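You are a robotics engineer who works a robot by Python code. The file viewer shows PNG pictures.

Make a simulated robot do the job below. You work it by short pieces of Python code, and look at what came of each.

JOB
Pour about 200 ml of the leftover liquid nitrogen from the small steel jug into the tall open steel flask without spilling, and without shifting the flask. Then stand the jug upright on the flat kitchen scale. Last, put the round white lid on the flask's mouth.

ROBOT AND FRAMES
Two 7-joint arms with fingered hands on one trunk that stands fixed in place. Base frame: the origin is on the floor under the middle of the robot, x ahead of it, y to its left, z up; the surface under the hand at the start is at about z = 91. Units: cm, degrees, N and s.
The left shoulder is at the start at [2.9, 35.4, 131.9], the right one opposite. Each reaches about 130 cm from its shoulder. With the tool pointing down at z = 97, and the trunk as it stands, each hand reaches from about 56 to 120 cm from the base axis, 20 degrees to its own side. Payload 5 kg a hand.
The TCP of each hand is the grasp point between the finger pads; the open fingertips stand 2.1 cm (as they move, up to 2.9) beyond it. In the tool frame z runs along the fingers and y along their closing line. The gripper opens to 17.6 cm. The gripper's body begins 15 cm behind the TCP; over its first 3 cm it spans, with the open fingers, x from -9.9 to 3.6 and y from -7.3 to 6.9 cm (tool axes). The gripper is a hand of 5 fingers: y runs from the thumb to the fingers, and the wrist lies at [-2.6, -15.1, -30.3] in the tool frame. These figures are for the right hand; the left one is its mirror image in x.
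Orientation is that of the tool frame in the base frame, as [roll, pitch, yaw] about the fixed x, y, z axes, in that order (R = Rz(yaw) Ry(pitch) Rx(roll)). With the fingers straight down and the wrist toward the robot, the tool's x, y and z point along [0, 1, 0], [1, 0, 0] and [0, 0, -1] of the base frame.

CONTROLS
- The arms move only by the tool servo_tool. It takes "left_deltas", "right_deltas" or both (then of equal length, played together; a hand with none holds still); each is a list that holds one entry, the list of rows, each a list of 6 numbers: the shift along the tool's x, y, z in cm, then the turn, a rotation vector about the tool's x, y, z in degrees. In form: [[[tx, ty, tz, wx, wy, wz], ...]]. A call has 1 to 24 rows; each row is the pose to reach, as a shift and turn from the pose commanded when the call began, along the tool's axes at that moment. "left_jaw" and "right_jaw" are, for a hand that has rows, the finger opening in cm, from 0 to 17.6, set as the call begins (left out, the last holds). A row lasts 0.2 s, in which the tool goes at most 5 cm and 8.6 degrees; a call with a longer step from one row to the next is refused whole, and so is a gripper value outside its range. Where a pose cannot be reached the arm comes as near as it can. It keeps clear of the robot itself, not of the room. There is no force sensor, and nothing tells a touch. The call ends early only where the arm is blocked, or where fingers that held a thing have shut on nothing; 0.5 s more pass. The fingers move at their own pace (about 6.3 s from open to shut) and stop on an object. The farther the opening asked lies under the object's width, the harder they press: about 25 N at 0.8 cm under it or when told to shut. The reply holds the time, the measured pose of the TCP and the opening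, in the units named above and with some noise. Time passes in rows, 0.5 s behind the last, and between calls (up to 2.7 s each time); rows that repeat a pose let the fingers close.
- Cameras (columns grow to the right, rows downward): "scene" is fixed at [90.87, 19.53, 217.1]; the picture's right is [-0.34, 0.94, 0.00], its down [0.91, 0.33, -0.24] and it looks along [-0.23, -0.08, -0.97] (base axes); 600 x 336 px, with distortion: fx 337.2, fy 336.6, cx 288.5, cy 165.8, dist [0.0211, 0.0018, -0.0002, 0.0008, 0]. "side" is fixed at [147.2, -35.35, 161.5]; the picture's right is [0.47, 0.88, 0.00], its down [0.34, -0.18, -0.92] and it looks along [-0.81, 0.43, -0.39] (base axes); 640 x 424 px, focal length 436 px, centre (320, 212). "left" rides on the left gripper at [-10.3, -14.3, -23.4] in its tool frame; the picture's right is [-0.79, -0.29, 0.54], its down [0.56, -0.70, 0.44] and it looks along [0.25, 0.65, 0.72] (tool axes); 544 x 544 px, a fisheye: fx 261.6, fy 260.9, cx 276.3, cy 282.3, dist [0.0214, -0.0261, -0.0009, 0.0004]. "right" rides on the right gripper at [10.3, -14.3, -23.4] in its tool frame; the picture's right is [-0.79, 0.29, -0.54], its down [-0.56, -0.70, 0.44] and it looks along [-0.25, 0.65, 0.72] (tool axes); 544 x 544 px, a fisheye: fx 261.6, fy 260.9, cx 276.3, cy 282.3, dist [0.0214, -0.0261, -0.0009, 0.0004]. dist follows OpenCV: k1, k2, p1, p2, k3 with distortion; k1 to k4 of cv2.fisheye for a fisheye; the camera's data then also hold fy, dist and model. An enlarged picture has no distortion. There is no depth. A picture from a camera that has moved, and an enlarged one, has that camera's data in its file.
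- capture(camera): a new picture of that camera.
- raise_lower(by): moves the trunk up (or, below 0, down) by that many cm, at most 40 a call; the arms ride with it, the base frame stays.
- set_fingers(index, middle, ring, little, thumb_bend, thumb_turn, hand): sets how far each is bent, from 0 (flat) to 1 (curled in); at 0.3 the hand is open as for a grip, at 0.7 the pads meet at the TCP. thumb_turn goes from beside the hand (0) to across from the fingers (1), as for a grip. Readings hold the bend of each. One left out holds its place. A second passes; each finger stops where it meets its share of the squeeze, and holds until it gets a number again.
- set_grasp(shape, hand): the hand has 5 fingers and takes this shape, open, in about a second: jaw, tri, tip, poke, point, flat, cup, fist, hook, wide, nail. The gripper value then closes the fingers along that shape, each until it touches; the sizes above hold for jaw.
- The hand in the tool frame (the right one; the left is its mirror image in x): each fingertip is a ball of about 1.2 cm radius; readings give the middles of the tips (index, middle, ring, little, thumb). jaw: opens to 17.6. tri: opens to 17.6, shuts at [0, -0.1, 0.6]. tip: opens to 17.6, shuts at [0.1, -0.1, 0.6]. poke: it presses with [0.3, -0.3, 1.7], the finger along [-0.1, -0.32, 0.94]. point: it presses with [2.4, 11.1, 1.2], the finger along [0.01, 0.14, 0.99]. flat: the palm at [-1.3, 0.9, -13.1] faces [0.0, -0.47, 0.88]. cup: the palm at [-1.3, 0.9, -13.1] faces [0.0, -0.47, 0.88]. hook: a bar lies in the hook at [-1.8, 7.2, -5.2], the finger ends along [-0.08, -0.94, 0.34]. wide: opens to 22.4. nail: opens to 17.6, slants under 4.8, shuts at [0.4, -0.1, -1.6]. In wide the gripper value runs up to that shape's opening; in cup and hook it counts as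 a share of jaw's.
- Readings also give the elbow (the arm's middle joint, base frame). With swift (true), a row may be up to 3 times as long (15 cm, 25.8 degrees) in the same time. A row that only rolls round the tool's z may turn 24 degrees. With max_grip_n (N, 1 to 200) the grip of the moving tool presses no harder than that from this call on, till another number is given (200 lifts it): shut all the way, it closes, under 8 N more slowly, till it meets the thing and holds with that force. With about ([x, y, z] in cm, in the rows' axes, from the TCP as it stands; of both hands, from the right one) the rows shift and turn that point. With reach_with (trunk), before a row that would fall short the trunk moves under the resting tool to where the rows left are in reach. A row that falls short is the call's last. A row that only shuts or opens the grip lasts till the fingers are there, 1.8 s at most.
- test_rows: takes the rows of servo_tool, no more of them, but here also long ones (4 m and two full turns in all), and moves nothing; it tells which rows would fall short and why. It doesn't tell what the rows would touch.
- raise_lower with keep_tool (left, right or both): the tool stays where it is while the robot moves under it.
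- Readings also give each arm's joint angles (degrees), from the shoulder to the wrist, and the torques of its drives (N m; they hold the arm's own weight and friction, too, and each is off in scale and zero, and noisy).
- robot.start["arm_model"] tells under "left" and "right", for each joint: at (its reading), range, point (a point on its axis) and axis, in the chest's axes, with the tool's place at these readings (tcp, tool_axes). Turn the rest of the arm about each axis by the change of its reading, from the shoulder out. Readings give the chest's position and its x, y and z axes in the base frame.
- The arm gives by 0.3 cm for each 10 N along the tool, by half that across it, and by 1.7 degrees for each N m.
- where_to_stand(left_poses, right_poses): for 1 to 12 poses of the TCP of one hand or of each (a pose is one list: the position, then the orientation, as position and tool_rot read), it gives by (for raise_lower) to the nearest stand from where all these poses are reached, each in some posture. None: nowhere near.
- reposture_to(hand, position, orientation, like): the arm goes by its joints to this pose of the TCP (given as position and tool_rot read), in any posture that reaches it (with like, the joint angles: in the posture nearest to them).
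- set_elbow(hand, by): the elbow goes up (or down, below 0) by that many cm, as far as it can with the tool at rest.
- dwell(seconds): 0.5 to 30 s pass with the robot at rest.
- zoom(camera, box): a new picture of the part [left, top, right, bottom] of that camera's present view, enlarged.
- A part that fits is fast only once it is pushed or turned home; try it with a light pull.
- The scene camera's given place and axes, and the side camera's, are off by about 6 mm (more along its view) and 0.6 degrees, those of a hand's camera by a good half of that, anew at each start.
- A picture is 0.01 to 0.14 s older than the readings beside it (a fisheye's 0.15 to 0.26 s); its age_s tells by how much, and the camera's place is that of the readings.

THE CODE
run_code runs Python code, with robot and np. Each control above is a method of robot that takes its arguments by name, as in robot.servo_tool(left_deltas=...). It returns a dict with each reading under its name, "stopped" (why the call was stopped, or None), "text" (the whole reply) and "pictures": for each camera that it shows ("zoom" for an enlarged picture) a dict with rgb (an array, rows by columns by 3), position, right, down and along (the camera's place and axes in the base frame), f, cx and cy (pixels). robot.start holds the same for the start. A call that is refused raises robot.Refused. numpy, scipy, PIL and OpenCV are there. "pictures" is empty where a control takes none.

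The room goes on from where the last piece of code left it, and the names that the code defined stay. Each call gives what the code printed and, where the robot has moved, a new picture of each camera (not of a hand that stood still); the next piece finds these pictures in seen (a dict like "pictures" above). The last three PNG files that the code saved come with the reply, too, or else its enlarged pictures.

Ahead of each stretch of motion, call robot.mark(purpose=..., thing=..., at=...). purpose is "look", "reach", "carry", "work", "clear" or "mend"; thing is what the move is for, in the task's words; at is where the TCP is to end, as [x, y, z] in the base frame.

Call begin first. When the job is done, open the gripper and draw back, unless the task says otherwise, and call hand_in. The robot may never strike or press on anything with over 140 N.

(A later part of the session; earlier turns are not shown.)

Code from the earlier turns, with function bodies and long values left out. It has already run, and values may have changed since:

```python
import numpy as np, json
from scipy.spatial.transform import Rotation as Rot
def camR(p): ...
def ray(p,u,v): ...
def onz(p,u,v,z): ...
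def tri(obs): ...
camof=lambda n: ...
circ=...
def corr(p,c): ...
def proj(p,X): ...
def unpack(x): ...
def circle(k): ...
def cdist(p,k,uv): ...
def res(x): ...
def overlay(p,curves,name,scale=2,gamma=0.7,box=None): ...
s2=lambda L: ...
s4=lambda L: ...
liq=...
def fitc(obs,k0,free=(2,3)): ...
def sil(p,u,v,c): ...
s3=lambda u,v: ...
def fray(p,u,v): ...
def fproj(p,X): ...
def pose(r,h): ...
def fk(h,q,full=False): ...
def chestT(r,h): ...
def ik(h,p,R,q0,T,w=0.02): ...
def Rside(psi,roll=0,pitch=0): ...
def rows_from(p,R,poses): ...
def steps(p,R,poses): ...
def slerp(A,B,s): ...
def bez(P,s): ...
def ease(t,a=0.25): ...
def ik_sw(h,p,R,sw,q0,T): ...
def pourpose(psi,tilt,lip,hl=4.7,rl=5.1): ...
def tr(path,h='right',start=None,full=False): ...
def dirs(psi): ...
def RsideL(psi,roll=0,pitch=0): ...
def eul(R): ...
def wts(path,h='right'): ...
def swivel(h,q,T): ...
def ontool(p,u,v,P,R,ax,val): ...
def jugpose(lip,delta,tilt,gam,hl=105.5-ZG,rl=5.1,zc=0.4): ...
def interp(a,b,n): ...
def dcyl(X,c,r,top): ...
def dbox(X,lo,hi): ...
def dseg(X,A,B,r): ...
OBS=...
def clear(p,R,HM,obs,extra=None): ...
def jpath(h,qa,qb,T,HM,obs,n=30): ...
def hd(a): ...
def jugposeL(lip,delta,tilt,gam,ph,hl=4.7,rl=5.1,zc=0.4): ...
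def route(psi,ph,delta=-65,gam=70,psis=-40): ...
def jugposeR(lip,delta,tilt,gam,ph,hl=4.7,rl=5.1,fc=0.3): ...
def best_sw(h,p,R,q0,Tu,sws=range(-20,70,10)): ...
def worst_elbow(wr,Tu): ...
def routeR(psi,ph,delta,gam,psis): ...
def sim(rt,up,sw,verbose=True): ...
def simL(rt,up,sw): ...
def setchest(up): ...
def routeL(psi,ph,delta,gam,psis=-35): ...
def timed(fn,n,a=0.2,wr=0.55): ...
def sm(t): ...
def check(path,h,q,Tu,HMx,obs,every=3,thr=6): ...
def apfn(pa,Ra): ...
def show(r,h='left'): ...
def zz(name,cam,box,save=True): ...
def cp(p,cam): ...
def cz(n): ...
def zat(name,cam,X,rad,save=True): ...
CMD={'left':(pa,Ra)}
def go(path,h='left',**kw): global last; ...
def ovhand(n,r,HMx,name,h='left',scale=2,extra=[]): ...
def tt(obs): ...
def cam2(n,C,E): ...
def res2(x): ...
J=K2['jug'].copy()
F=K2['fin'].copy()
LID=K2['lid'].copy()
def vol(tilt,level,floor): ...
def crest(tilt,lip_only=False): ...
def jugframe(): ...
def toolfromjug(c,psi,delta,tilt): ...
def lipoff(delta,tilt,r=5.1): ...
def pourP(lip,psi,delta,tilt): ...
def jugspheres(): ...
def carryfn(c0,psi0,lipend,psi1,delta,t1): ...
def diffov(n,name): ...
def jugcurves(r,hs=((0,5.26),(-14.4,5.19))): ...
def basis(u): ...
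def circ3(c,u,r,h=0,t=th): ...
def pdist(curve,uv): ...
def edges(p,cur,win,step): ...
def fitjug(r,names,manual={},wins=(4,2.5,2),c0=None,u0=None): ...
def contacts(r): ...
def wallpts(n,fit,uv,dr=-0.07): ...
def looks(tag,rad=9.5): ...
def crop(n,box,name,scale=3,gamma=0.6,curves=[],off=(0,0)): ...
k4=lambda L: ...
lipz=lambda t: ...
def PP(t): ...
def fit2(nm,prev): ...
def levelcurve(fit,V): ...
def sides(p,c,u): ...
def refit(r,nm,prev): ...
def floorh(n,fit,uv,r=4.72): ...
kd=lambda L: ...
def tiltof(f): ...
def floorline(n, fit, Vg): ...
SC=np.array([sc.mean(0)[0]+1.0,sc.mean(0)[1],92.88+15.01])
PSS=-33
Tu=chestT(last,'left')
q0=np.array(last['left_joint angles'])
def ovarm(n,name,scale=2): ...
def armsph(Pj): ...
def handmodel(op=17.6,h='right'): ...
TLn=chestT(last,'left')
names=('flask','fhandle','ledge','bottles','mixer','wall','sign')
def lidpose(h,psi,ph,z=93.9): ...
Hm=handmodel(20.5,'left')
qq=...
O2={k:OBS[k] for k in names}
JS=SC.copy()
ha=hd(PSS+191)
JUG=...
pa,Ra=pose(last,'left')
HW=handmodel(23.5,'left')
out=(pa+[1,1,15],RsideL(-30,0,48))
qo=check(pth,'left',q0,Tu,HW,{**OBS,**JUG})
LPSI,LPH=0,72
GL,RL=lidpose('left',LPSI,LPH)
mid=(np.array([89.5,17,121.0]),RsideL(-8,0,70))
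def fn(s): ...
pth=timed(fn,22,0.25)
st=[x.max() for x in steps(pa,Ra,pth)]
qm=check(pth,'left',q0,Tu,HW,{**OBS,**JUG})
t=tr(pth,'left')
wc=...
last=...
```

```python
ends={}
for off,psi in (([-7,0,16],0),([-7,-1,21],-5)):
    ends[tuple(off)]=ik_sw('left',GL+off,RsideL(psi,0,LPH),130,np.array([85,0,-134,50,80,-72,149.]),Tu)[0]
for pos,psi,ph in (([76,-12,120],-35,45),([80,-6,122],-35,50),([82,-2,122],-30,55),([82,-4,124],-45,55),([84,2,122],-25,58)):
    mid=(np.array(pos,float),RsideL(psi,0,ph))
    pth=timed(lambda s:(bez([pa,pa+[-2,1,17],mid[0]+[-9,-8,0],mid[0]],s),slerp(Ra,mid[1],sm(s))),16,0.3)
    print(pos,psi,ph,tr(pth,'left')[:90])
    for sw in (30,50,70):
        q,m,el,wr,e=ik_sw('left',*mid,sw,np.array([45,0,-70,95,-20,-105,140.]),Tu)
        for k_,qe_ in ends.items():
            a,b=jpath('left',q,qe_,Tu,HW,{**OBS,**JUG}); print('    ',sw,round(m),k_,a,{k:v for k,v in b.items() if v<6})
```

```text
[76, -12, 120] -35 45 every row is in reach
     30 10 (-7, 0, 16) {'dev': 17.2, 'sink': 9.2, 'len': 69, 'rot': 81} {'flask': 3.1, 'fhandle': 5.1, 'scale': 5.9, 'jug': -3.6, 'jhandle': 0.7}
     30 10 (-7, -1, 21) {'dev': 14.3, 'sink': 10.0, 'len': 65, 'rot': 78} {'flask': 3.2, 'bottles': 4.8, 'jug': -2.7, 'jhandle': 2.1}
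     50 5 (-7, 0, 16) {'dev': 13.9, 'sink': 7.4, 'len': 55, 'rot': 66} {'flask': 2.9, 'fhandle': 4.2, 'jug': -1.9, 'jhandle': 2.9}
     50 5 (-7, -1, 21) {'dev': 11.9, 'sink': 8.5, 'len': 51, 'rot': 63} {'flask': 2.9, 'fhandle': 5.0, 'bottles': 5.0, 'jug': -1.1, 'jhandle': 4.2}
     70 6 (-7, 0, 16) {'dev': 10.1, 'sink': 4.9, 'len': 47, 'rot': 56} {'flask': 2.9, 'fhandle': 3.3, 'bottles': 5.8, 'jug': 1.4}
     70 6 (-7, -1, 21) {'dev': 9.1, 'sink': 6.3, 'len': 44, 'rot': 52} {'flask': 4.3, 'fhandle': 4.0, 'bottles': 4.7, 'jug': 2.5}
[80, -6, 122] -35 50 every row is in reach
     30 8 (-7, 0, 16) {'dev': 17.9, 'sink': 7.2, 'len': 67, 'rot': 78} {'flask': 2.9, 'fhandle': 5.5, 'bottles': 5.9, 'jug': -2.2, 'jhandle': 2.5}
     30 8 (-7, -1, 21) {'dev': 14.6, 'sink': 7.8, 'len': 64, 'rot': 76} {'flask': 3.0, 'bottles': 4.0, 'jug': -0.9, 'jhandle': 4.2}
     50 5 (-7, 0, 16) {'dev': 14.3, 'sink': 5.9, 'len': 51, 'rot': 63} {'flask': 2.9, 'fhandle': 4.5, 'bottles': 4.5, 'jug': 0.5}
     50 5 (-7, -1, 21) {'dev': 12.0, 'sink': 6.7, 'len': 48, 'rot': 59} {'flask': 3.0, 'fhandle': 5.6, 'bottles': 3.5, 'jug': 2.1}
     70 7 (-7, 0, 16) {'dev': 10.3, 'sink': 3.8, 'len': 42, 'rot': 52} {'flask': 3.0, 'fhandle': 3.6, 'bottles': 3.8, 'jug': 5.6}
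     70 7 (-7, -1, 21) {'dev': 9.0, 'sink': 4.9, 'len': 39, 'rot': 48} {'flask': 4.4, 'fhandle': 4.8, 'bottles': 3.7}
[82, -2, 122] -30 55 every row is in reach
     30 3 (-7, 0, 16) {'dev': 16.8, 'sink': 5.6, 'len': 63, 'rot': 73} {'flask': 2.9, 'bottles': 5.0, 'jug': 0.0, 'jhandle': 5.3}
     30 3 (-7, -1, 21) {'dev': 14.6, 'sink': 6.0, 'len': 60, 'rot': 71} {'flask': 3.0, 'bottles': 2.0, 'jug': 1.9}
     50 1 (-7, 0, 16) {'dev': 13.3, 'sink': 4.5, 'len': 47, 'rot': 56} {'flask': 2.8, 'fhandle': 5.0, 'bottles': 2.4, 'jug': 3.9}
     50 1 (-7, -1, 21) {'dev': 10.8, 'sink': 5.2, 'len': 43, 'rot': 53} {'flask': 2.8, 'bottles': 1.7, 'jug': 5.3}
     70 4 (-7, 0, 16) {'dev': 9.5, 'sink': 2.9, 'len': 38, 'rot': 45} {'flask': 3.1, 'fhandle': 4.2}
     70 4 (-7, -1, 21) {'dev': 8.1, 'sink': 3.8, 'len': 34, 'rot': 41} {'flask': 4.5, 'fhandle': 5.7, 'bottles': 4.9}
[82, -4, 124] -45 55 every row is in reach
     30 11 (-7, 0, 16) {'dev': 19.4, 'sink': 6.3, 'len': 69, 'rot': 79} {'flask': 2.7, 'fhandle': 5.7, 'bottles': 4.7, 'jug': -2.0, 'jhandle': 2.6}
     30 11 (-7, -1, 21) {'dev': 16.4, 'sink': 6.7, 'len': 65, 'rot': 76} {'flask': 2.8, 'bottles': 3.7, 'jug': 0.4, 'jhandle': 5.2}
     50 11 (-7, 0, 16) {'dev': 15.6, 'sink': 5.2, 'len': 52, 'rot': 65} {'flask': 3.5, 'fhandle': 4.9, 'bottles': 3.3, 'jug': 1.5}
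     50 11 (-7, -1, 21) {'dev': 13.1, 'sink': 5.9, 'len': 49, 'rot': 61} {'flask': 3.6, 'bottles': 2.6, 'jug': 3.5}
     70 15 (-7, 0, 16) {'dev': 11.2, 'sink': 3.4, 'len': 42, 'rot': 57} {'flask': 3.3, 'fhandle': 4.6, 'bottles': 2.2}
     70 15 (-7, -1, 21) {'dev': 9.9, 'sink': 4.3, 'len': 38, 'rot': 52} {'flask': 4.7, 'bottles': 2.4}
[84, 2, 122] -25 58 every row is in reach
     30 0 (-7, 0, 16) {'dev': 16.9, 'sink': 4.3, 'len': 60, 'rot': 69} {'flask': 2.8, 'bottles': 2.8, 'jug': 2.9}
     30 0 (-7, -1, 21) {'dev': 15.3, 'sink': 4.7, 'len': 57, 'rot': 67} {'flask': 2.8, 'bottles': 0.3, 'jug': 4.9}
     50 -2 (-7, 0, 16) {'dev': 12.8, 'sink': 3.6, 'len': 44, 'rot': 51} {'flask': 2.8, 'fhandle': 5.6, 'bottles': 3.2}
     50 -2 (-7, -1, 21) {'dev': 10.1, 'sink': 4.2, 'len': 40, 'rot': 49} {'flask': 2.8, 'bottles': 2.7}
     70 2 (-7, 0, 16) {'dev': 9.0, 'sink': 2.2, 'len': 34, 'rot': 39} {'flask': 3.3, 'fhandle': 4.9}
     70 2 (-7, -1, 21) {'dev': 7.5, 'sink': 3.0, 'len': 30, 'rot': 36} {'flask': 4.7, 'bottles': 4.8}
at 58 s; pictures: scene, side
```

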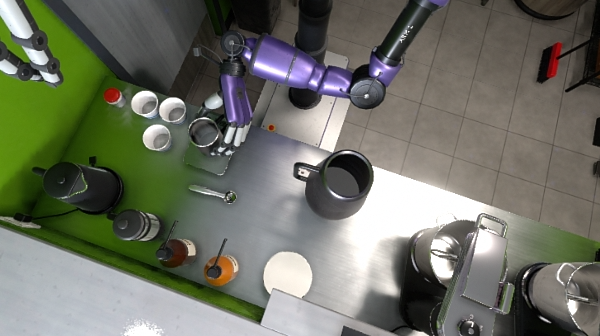

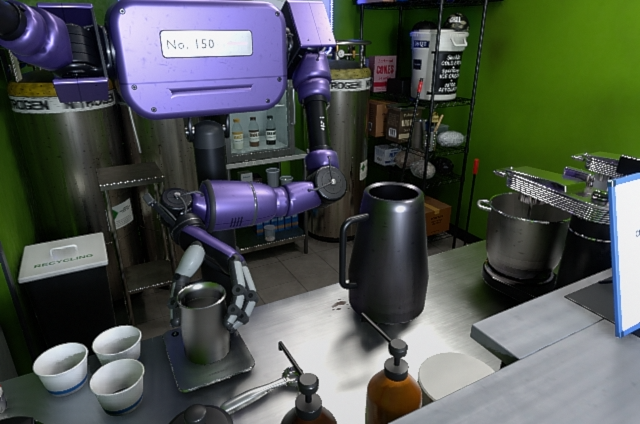

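```python
for pos,psi,ph in (([84,4,123],-45,66),([86,10,124],-40,68),([87,14,125],-35,70),([87,14,125],-50,70)):
    mid=(np.array(pos,float),RsideL(psi,0,ph))
    def fn(s): return bez([pa,pa+[-2,1,19],mid[0]+[-9,-16,0],mid[0]],s),Rot.from_euler('z',-8*np.sin(np.pi*s)**2,degrees=True).as_matrix()@slerp(Ra,mid[1],sm(s)**1.3)
    pth=timed(fn,20,0.28)
    print(pos,psi,ph,tr(pth,'left')[:110]); o=[]
    q=np.array([45,0,-50,95,-20,-105,120.])
    for sw in (10,30,50,70,90,110,130,140):
        q,m,el,wr,e=ik_sw('left',*mid,sw,q,Tu); A=armsph(fk('left',q,True)[2]@Tu[1].T+Tu[0])
        o.append(f"{sw}:c{min((OBS[k](A[:,:3])-A[:,3]).min() for k in ('flask','fhandle','chest')):.0f}/m{m:.0f}/z{el[2]:.0f}")
    print('   ',o,q.round(0)); check(pth,'left',q0,Tu,HW,{**OBS,**JUG},every=0)
```

```text
[84, 4, 123] -45 66 every row is in reach
    ['10:c5/m9/z119', '30:c4/m5/z123', '50:c5/m7/z130', '70:c13/m12/z141', '90:c19/m22/z152', '110:c21/m27/z164', '130:c18/m19/z174', '140:c15/m12/z179'] [ 121.    4. -135.  101.   69.  -60.  157.]
clearance {'counter': (5.0, 0), 'flask': (3.4, 13), 'cups': (2.4, 0), 'scale': (5.2, 0), 'chest': (4.9, 0), 'jug': (3.5, 0), 'jhandle': (3.4, 0)}
[86, 10, 124] -40 68 every row is in reach
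    ['10:c7/m7/z120', '30:c3/m3/z124', '50:c6/m4/z131', '70:c14/m10/z142', '90:c20/m20/z153', '110:c22/m29/z165', '130:c19/m19/z175', '140:c16/m11/z179'] [ 122.    7. -136.   99.   73.  -61.  153.]
clearance {'counter': (5.1, 0), 'flask': (3.8, 12), 'cups': (2.4, 0), 'scale': (5.3, 0), 'chest': (4.9, 0), 'jug': (3.5, 0), 'jhandle': (3.5, 0)}
[87, 14, 125] -35 70 every row is in reach
    ['10:c6/m4/z121', '30:c3/m-1/z125', '50:c7/m1/z132', '70:c16/m7/z143', '90:c21/m17/z154', '110:c22/m29/z165', '130:c19/m18/z176', '140:c17/m10/z180'] [ 123.    9. -137.   97.   77.  -64.  151.]
clearance {'counter': (5.1, 0), 'flask': (4.1, 11), 'fhandle': (5.6, 8), 'cups': (2.4, 0), 'scale': (5.3, 0), 'chest': (4.9, 0), 'jug': (3.5, 0), 'jhandle': (3.5, 0)}
[87, 14, 125] -50 70 every row is in reach
    ['10:c5/m9/z120', '30:c3/m7/z124', '50:c9/m10/z132', '70:c16/m17/z142', '90:c21/m28/z154', '110:c23/m35/z166', '130:c20/m16/z176', '140:c18/m8/z181'] [ 124.   13. -139.  102.   70.  -53.  143.]
clearance {'counter': (5.1, 0), 'flask': (5.2, 10), 'cups': (2.4, 0), 'scale': (5.3, 0), 'chest': (4.9, 0), 'jug': (3.5, 0), 'jhandle': (3.5, 0)}
at 58 s; pictures: scene, side
```

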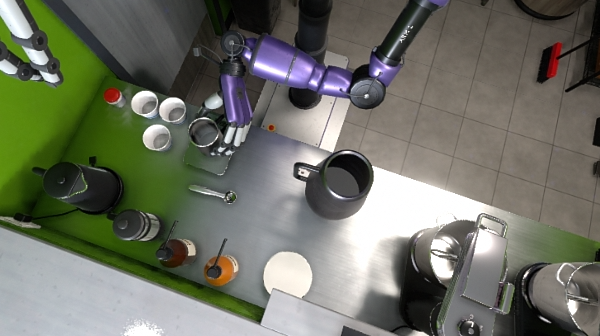

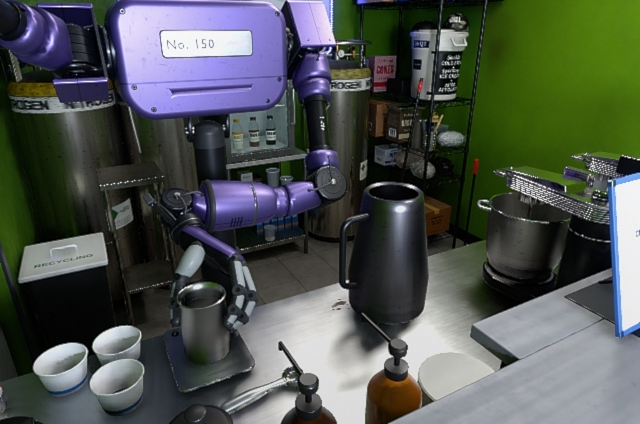

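```python
mid=(np.array([87,12,127.]),RsideL(-50,0,70))
def mkfn(pa,Ra): return lambda s:(bez([pa,pa+[-2,1,22],mid[0]+[-9,-16,1],mid[0]],s),Rot.from_euler('z',-8*np.sin(np.pi*s)**2,degrees=True).as_matrix()@slerp(Ra,mid[1],sm(s)**1.2))
pth=timed(mkfn(pa,Ra),21,0.28); t=tr(pth,'left'); print(t,[x.max() for x in steps(pa,Ra,pth)])
wcs=[]
for p,R in pth[4::2]:
    q=np.array([45,0,-60,95,-20,-105,130.]); wc=99
    for sw in (15,25,35,45,55,65,80):
        q,m,el,wr,e=ik_sw('left',p,R,sw,q,Tu); A=armsph(fk('left',q,True)[2]@Tu[1].T+Tu[0]); wc=min(wc,min((OBS[k](A[:,:3])-A[:,3]).min() for k in ('flask','fhandle')))
    wcs.append(round(float(wc),1))
print('worst arm clearance',wcs)
if t.startswith('every') and min(wcs)>2.5:
    robot.mark(purpose='clear',thing='small steel jug',at=[float(v) for v in pa])
    last=robot.set_grasp(shape='wide',hand='left'); show(last)
    zat('sd_rel','side',[SC[0],SC[1],100],16); zat('l_disp','left',[54,-20,92.9],6)
```

```text
every row is in reach [np.float64(3.590108824289818), np.float64(3.8617033855353537)]
worst arm clearance [6.2, 4.2, 4.2, 4.6, 4.4, 3.8, 3.4, 3.1, 3.0]
t 58.7 stopped None
  position [63.87, -19.78, 101.53]
  tool_rot [177.6, 52.4, 144.3]
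  opening 22.29
  bend [0.25, 0.24, 0.25, 0.2, 0.03, 1.0]
  fingertips [[-1.01, 11.91, -0.89], [1.93, 12.19, -0.95], [4.79, 11.63, -1.19], [7.44, 11.14, -4.17], [0.04, -12.22, -0.82]]
  joint angles [35.0, -4.6, -86.6, 91.2, -28.6, -102.6, 153.1]
  joint torques [41.23, -25.97, 18.87, 30.61, -6.69, -0.91, -0.87]
  elbow [30.45, 27.98, 115.3]
  chest [2.23, -0.06, 155.91]
at 59 s; pictures: scene, left, side, sd_rel.png, l_disp.png
```

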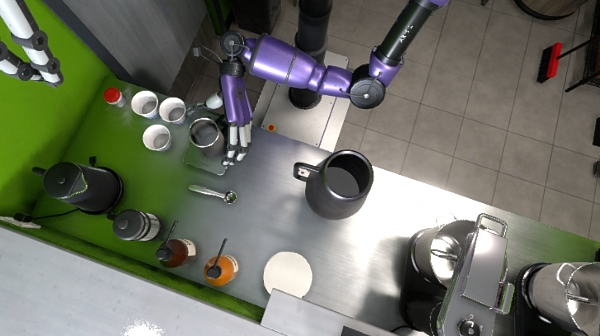

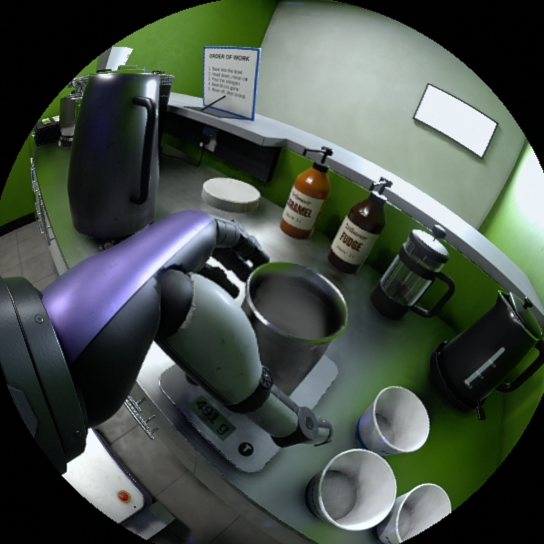

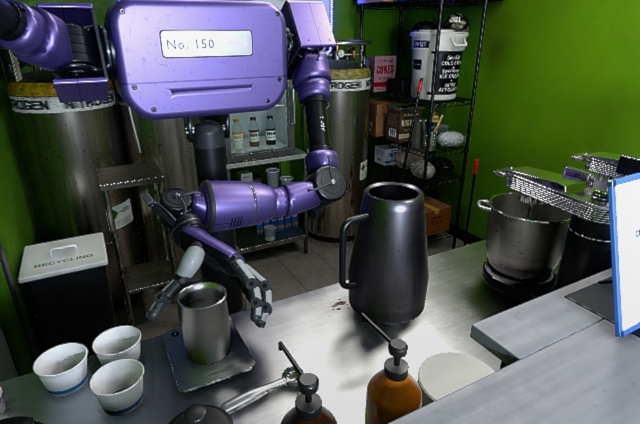

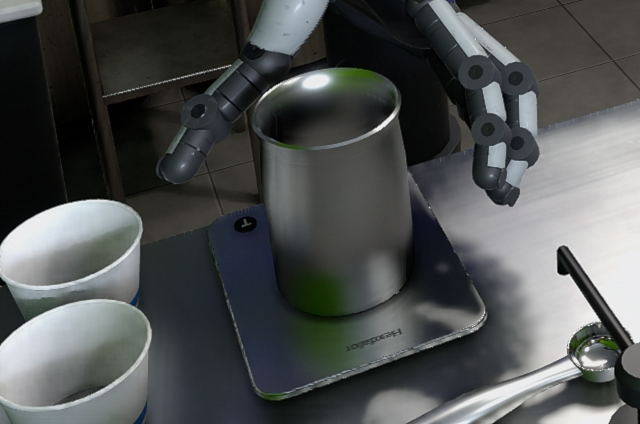

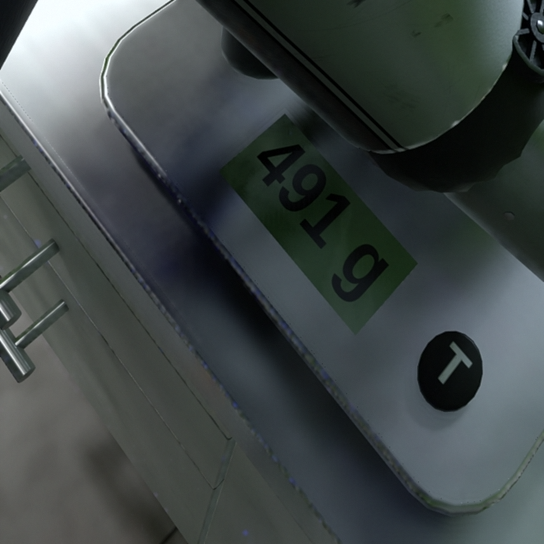

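```python
CMD['left']=pose(last,'left'); pa,Ra=CMD['left']
pth=timed(mkfn(pa,Ra),21,0.28); t=tr(pth,'left'); print(t)
if t.startswith('every'):
    robot.mark(purpose='reach',thing='round white lid',at=[float(v) for v in GL])
    go(pth)
    zat('sc_j3','scene',SC-[0,0,6],9,False); zat('r_j3','right',SC-[0,0,4],6.5,False)
    overlay(cz('sc_j3'),[],'o1.png',scale=3,box=[130,0,470,332]); overlay(cz('r_j3'),[],'o2.png',scale=2)
```

```text
every row is in reach
t 63.4 stopped None
  position [87.04, 11.97, 126.85]
  tool_rot [-179.8, 20.5, 129.7]
  opening 22.4
  bend [0.23, 0.23, 0.21, 0.13, 0.0, 1.0]
  fingertips [[-0.94, 12.38, -1.2], [1.94, 12.4, -1.12], [4.84, 12.52, -1.65], [7.43, 11.93, -4.9], [0.05, -12.57, -1.1]]
  joint angles [64.4, 20.9, -57.3, 100.7, 25.3, -103.6, 99.6]
  joint torques [70.91, -1.47, 30.92, 22.52, -5.25, 1.3, -0.54]
  elbow [45.9, 50.21, 137.07]
  chest [2.27, -0.04, 155.83]
  err [ 0.04 -0.03 -0.15] [-0.5  -0.18 -0.37]
["left joints allow a turn about the tool's z of: [240.0, -80.0]"]
at 63 s; pictures: scene, left, side, o1.png, o2.png
```

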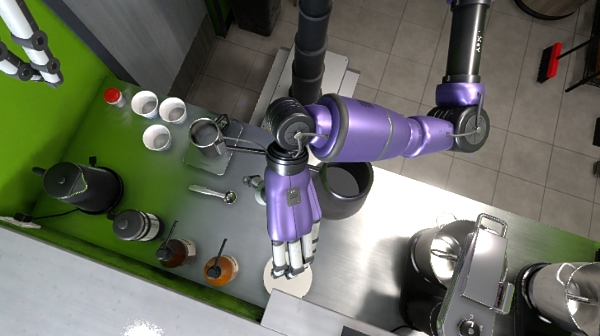

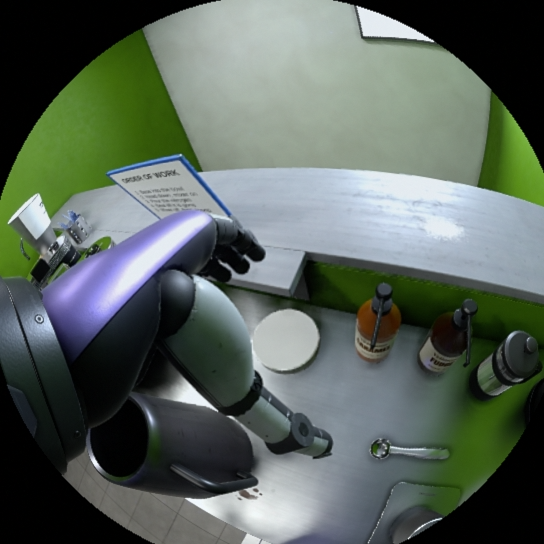

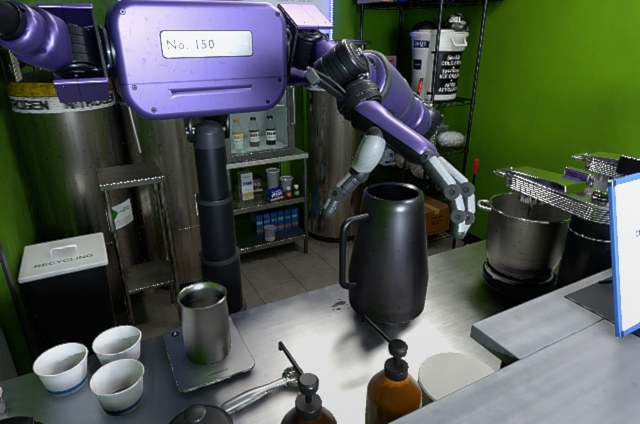

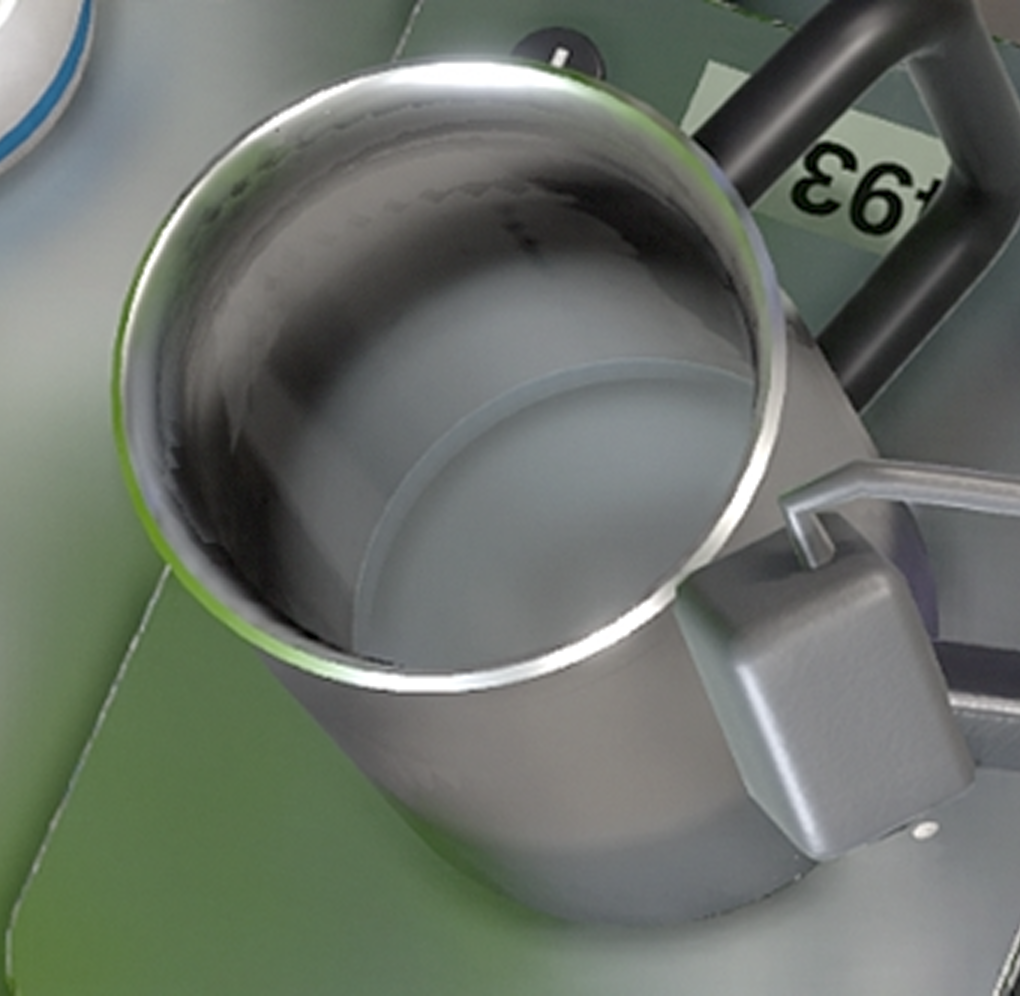

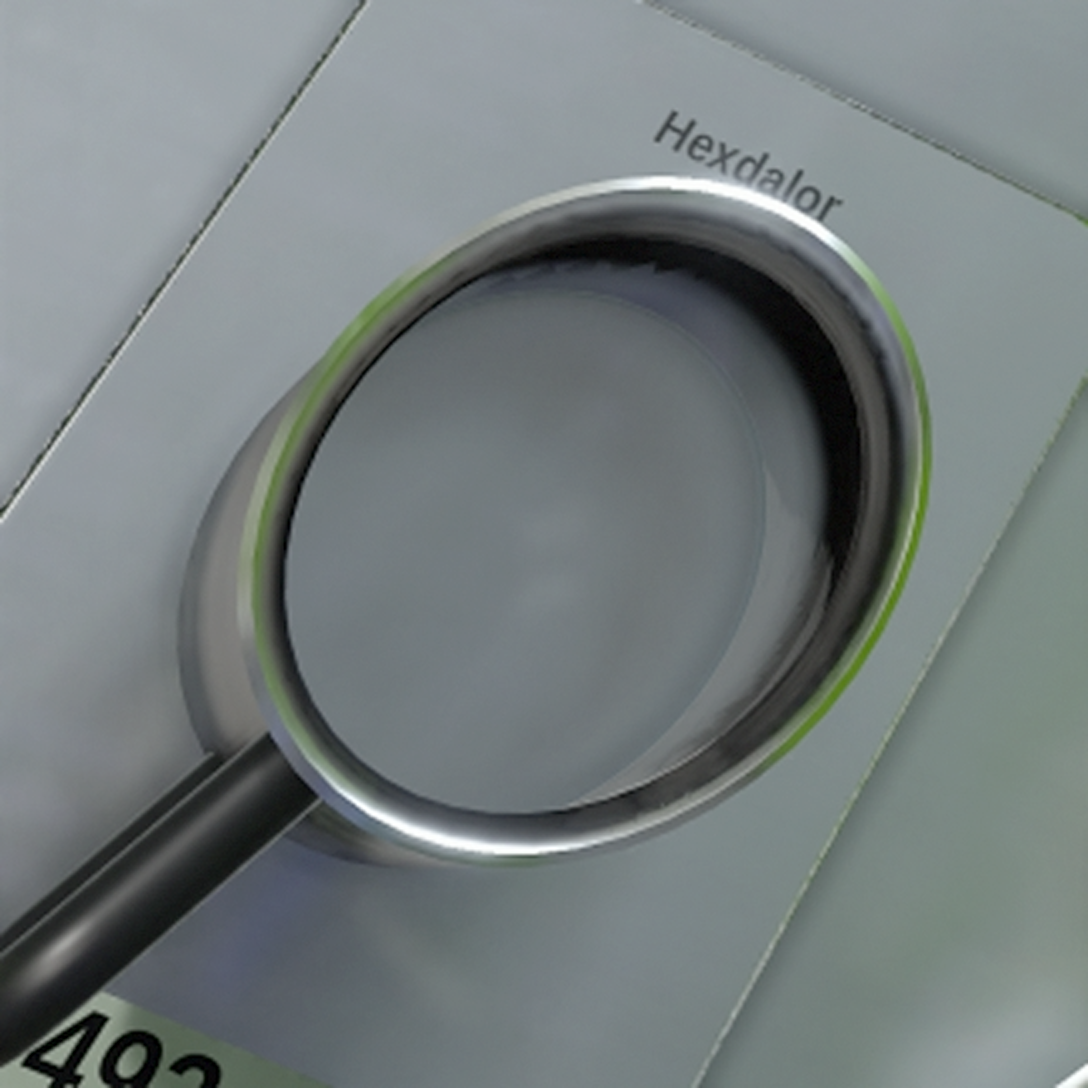

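```python
k3=lambda L:[((u+.5)/3-.5+130,(v+.5)/3-.5) for u,v in L]
kr=fitc({'sc_j3':k3([(111,385),(140,262),(215,160),(330,86),(470,59),(600,82),(715,162),(778,285),(783,410),(735,535),(650,625),(540,678),(430,695),(300,672),(190,595),(130,490)])},[SC[0],SC[1],SC[2],5.26],(0,1,3))
kl=fitc({'sc_j3':k3([(353,635),(365,555),(410,470),(480,408),(560,371),(650,358),(740,374)])},[kr[0][0],kr[0][1],95,4.81*kr[0][3]/5.26],(2,))
kr0=fitc({'sc_jug':circ['jug']['sc_jug']},J,(0,1,3)); kl0=fitc({'sc_jug':liq['sc_jug']},[kr0[0][0],kr0[0][1],95,4.81*kr0[0][3]/5.26],(2,))
d1=kr[0][2]-kl[0][2]; d0=kr0[0][2]-kl0[0][2]; print(kr,kl,kr0,kl0); print('level below rim before/after',d0,d1,'poured',np.pi*4.86**2*(d1-d0))
zat('l_lid3','left',LID[:3],10,False); overlay(cz('l_lid3'),[(circle(LID),(255,0,0)),(circle([LID[0],LID[1],91,8.5]),(0,255,0))],'o1.png')
zat('l_fl3','left',F[:3],8.5,False); overlay(cz('l_fl3'),[(circle(F),(255,0,0))],'o2.png')
zz('sd_fl4','side',[335,170,440,240],False); overlay(cz('sd_fl4'),[(circle(F),(255,0,0))],'o3.png',scale=1)
```

```text
(array([ 63.42, -19.58, 107.89,   5.29]), 0.42) (array([ 63.42, -19.58,  94.89,   4.84]), 0.68) (array([ 58.78,   1.76, 106.01,   5.29]), 0.62) (array([58.78,  1.76, 95.92,  4.84]), 0.4)
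level below rim before/after 10.084780962901746 13.000733808700431 poured 216.37292093673554
at 63 s; pictures: o1.png, o2.png, o3.png
```

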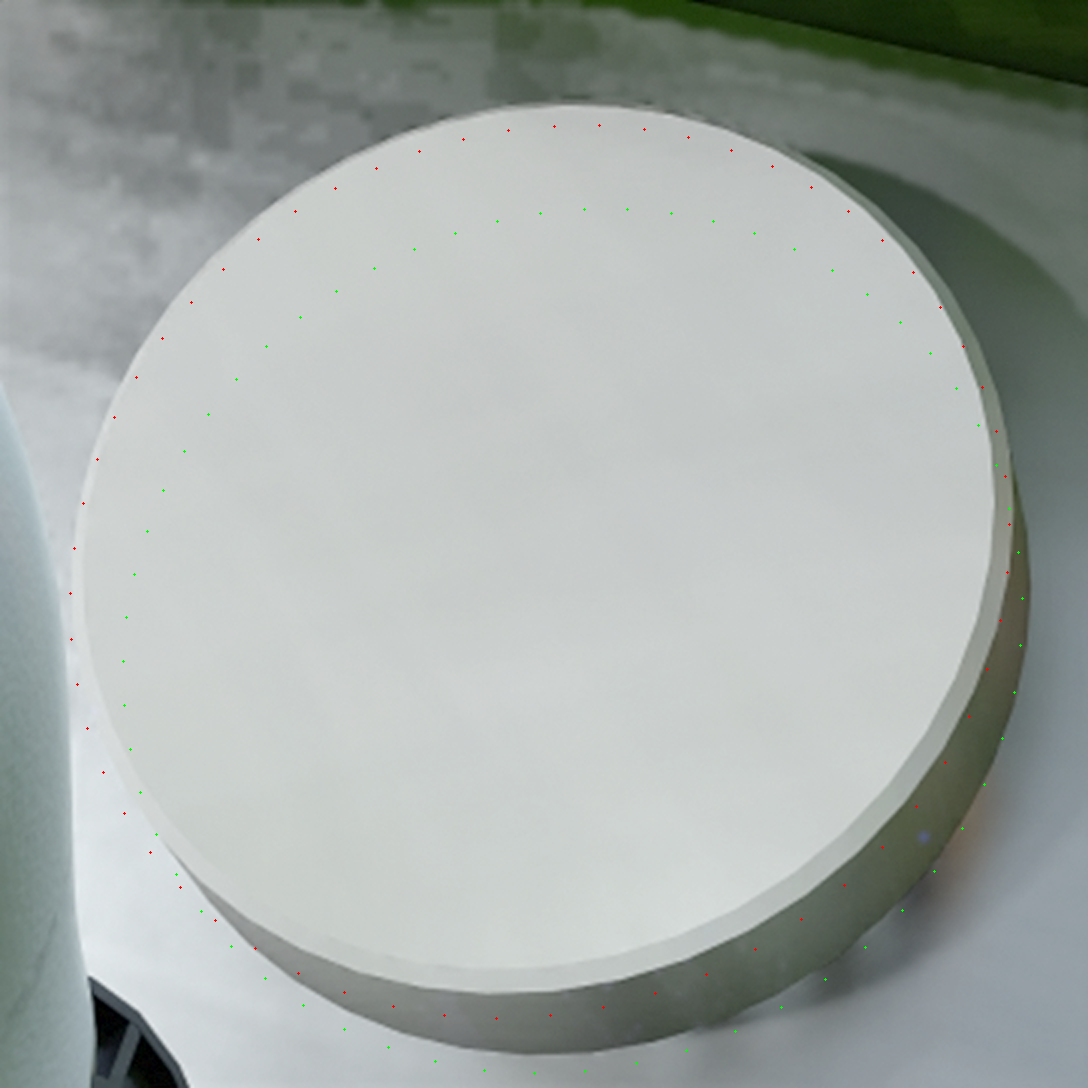

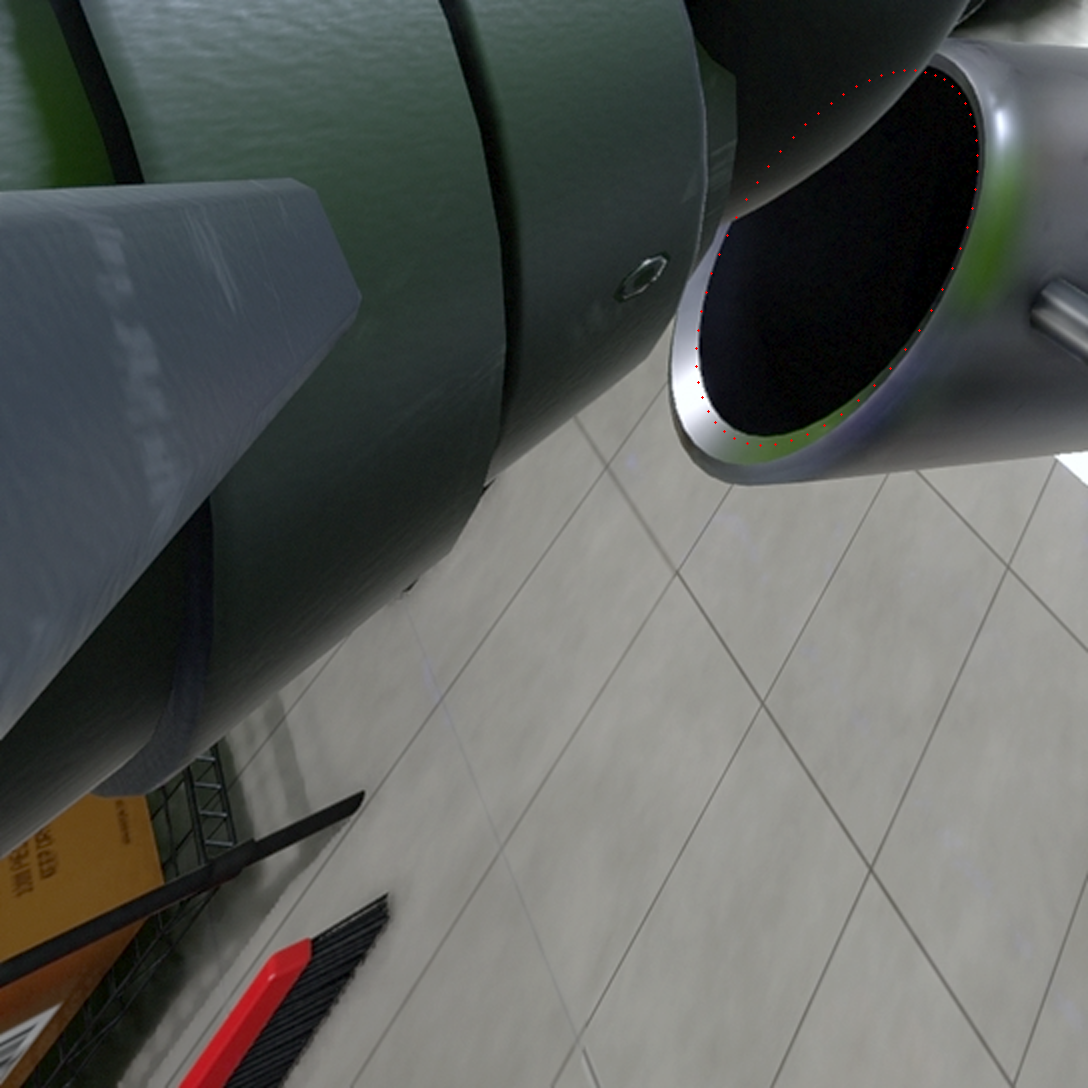

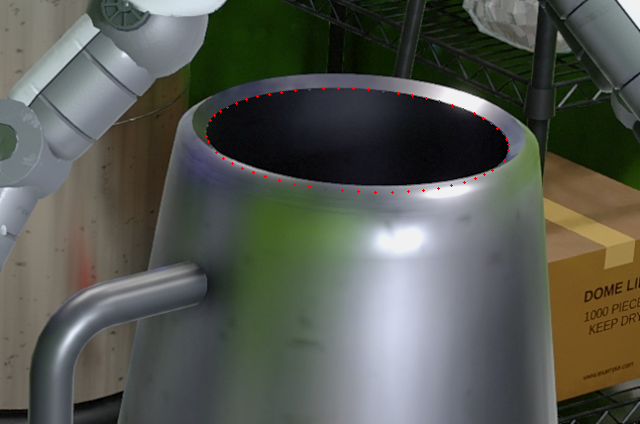

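```python
lid3=s2([(72,590),(95,450),(170,320),(290,200),(430,124),(570,102),(720,120),(850,185),(950,295),(1005,430),(1012,560),(965,715),(870,845),(730,945),(530,994),(370,972),(230,900),(120,765)])
lid2=[(88,366),(100,395),(150,428),(220,454),(290,461),(335,452),(352,428),(325,391),(260,353),(170,333),(115,341)]
print(fitc({'l_lid3':lid3},LID,(0,1,3)),fitc({'l_lid3':lid3,'l_lid2':lid2,'l_g0':circ['lid']['l_g0'],'l_lid':circ['lid']['l_lid']},LID,(0,1,2,3)))
Tu=chestT(last,'left'); q0=np.array(last['left_joint angles']); pa,Ra=pose(last,'left'); print('sw',swivel('left',q0,Tu))
el0=(fk('left',q0,True)[2]@Tu[1].T+Tu[0])[3]; q=q0
for sw in (80,100,120,132): q,m,el,wr,e=ik_sw('left',pa,Ra,sw,q,Tu)
print(q.round(0),m,el,el[2]-el0[2])
last=robot.set_elbow(hand='left',by=float(round(el[2]-el0[2]))); show(last)
Tu=chestT(last,'left'); q0=np.array(last['left_joint angles']); print('sw',swivel('left',q0,Tu))
```

```text
(array([99.48, 23.6 , 94.09,  8.61]), 1.28) (array([99.28, 23.55, 94.26,  8.6 ]), 3.69)
sw 57.07393746263095
[ 121.   16. -131.  101.   68.  -59.  139.] 15.637260377850879 [ 47.57  46.97 178.04] 41.85424161052666
Traceback (most recent call last):
  File "code66", line 9, in <module>
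    last=robot.set_elbow(hand='left',by=float(round(el[2]-el0[2]))); show(last)
Refused: 42.0 is not a number from -40 to 40
at 63 s; pictures: none, as the robot has not moved
```

```python
last=robot.set_elbow(hand='left',by=40.0); show(last)
Tu=chestT(last,'left'); q0=np.array(last['left_joint angles']); print('sw',swivel('left',q0,Tu))
LID=np.array([99.33,23.57,94.24,8.6])
pa,Ra=pose(last,'left'); GL,RL=lidpose('left',0,72,94.0)
preL=GL+[-3.5,0,9.5]
def fn(s): return bez([pa,[90,21,120],preL+[-2.5,0,7],preL],s),slerp(Ra,RL,sm(s*1.25))
pth=timed(fn,16,0.3); print([x.max() for x in steps(pa,Ra,pth)])
q=check(pth+interp((preL,RL),(GL,RL),3),'left',q0,Tu,HW,{**OBS,**JUG},every=2); print(swivel('left',q,Tu)); print(tr(pth+[(GL,RL)],'left'))
```

```text
t 67.0 stopped None
  position [87.16, 11.99, 126.99]
  tool_rot [-179.9, 20.6, 129.7]
  opening 22.4
  bend [0.23, 0.23, 0.21, 0.13, 0.0, 1.0]
  fingertips [[-0.94, 12.38, -1.2], [1.94, 12.4, -1.12], [4.84, 12.52, -1.65], [7.47, 11.98, -4.73], [0.05, -12.57, -1.1]]
  joint angles [120.6, 16.8, -130.8, 100.7, 67.9, -60.0, 138.8]
  joint torques [70.69, 5.63, 28.15, -4.73, -4.74, -2.87, -0.57]
  elbow [45.18, 47.15, 178.43]
  chest [2.29, -0.02, 155.92]
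sw 131.31313872683046
[np.float64(2.6923888825932925), np.float64(5.992506925193077)]
1 [ 87.5  13.2 126. ] [ 120.   17. -132.  101.   67.  -60.  139.] 0.0 [ 48.  48. 177.] [ 68.  13. 153.]
3 [ 88.6  15.8 123.4] [ 118.   17. -133.   99.   67.  -61.  142.] 0.0 [ 49.  48. 176.] [ 69.  14. 151.]
5 [ 89.9  18.5 120.2] [ 115.   15. -134.   94.   70.  -66.  148.] 0.0 [ 50.  46. 173.] [ 71.  13. 148.]
7 [ 91.1  20.3 117. ] [ 111.   11. -134.   87.   74.  -71.  154.] 0.0 [ 52.  43. 170.] [ 74.  11. 145.]
9 [ 92.4  21.8 113.7] [ 106.    8. -133.   78.   80.  -77.  158.] 0.0 [ 53.  40. 166.] [ 78.   9. 142.]
11 [ 94.   23.  109.3] [ 100.    4. -133.   66.   83.  -80.  159.] 0.0 [ 54.  36. 161.] [ 82.   8. 137.]
13 [ 95.6  23.5 105. ] [  95.    2. -134.   60.   83.  -78.  158.] 0.0 [ 54.  35. 157.] [ 84.   8. 133.]
15 [ 96.1  23.6 103.5] [  94.    1. -134.   57.   83.  -78.  157.] 0.0 [ 54.  34. 156.] [ 84.   8. 131.]
17 [98.5 23.6 97.2] [  86.   -3. -135.   44.   82.  -75.  152.] 0.0 [ 54.  31. 149.] [ 87.   8. 125.]
clearance {'counter': (-0.3, 18), 'flask': (4.4, 18), 'bottles': (2.8, 18), 'ledge': (2.9, 18), 'sign': (4.4, 4)}
130.84831541453295
every row is in reach
at 67 s; pictures: scene, side
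```

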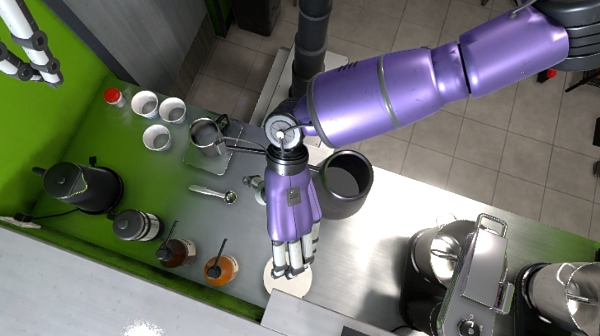

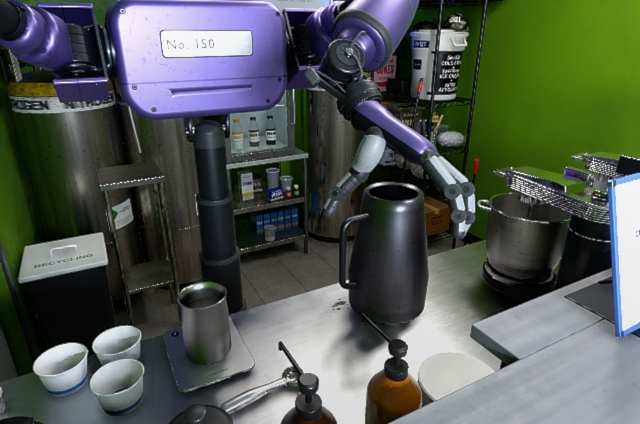

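```python
CMD['left']=(pa,Ra)
robot.mark(purpose='reach',thing='round white lid',at=[float(v) for v in GL])
go(pth,left_jaw=20.0)
Tu=chestT(last,'left'); q0=np.array(last['left_joint angles']); print('sw',swivel('left',q0,Tu))
zat('l_lid4','left',LID[:3],10,False); overlay(cz('l_lid4'),[(circle(LID),(255,0,0)),(circle([LID[0],LID[1],91,8.5]),(0,255,0))],'o1.png')
zat('sd_h5','side',[92,18,112],24,False); ovhand('sd_h5',last,handmodel(20,'left')[-6:],'o2.png')
```

```text
t 70.7 stopped None
  position [95.87, 23.52, 103.58]
  tool_rot [179.8, 17.7, -179.9]
  opening 20.14
  bend [0.28, 0.27, 0.26, 0.23, 0.1, 0.98]
  fingertips [[-1.0, 11.09, -0.25], [1.9, 11.19, -0.1], [4.78, 11.32, -0.77], [7.53, 10.81, -3.91], [0.04, -11.4, -0.43]]
  joint angles [86.7, 6.2, -117.3, 57.0, 66.8, -86.9, 154.3]
  joint torques [82.25, 1.01, 21.18, 2.12, -4.38, -4.22, -0.47]
  elbow [51.89, 37.57, 151.42]
  chest [2.27, -0.03, 155.92]
  err [-0.26 -0.05  0.08] [0.19 0.3  0.16]
["left joints allow a turn about the tool's z of: [210.0, -30.0]"]
sw 113.15640647654301
at 71 s; pictures: scene, left, side, o1.png, o2.png
```

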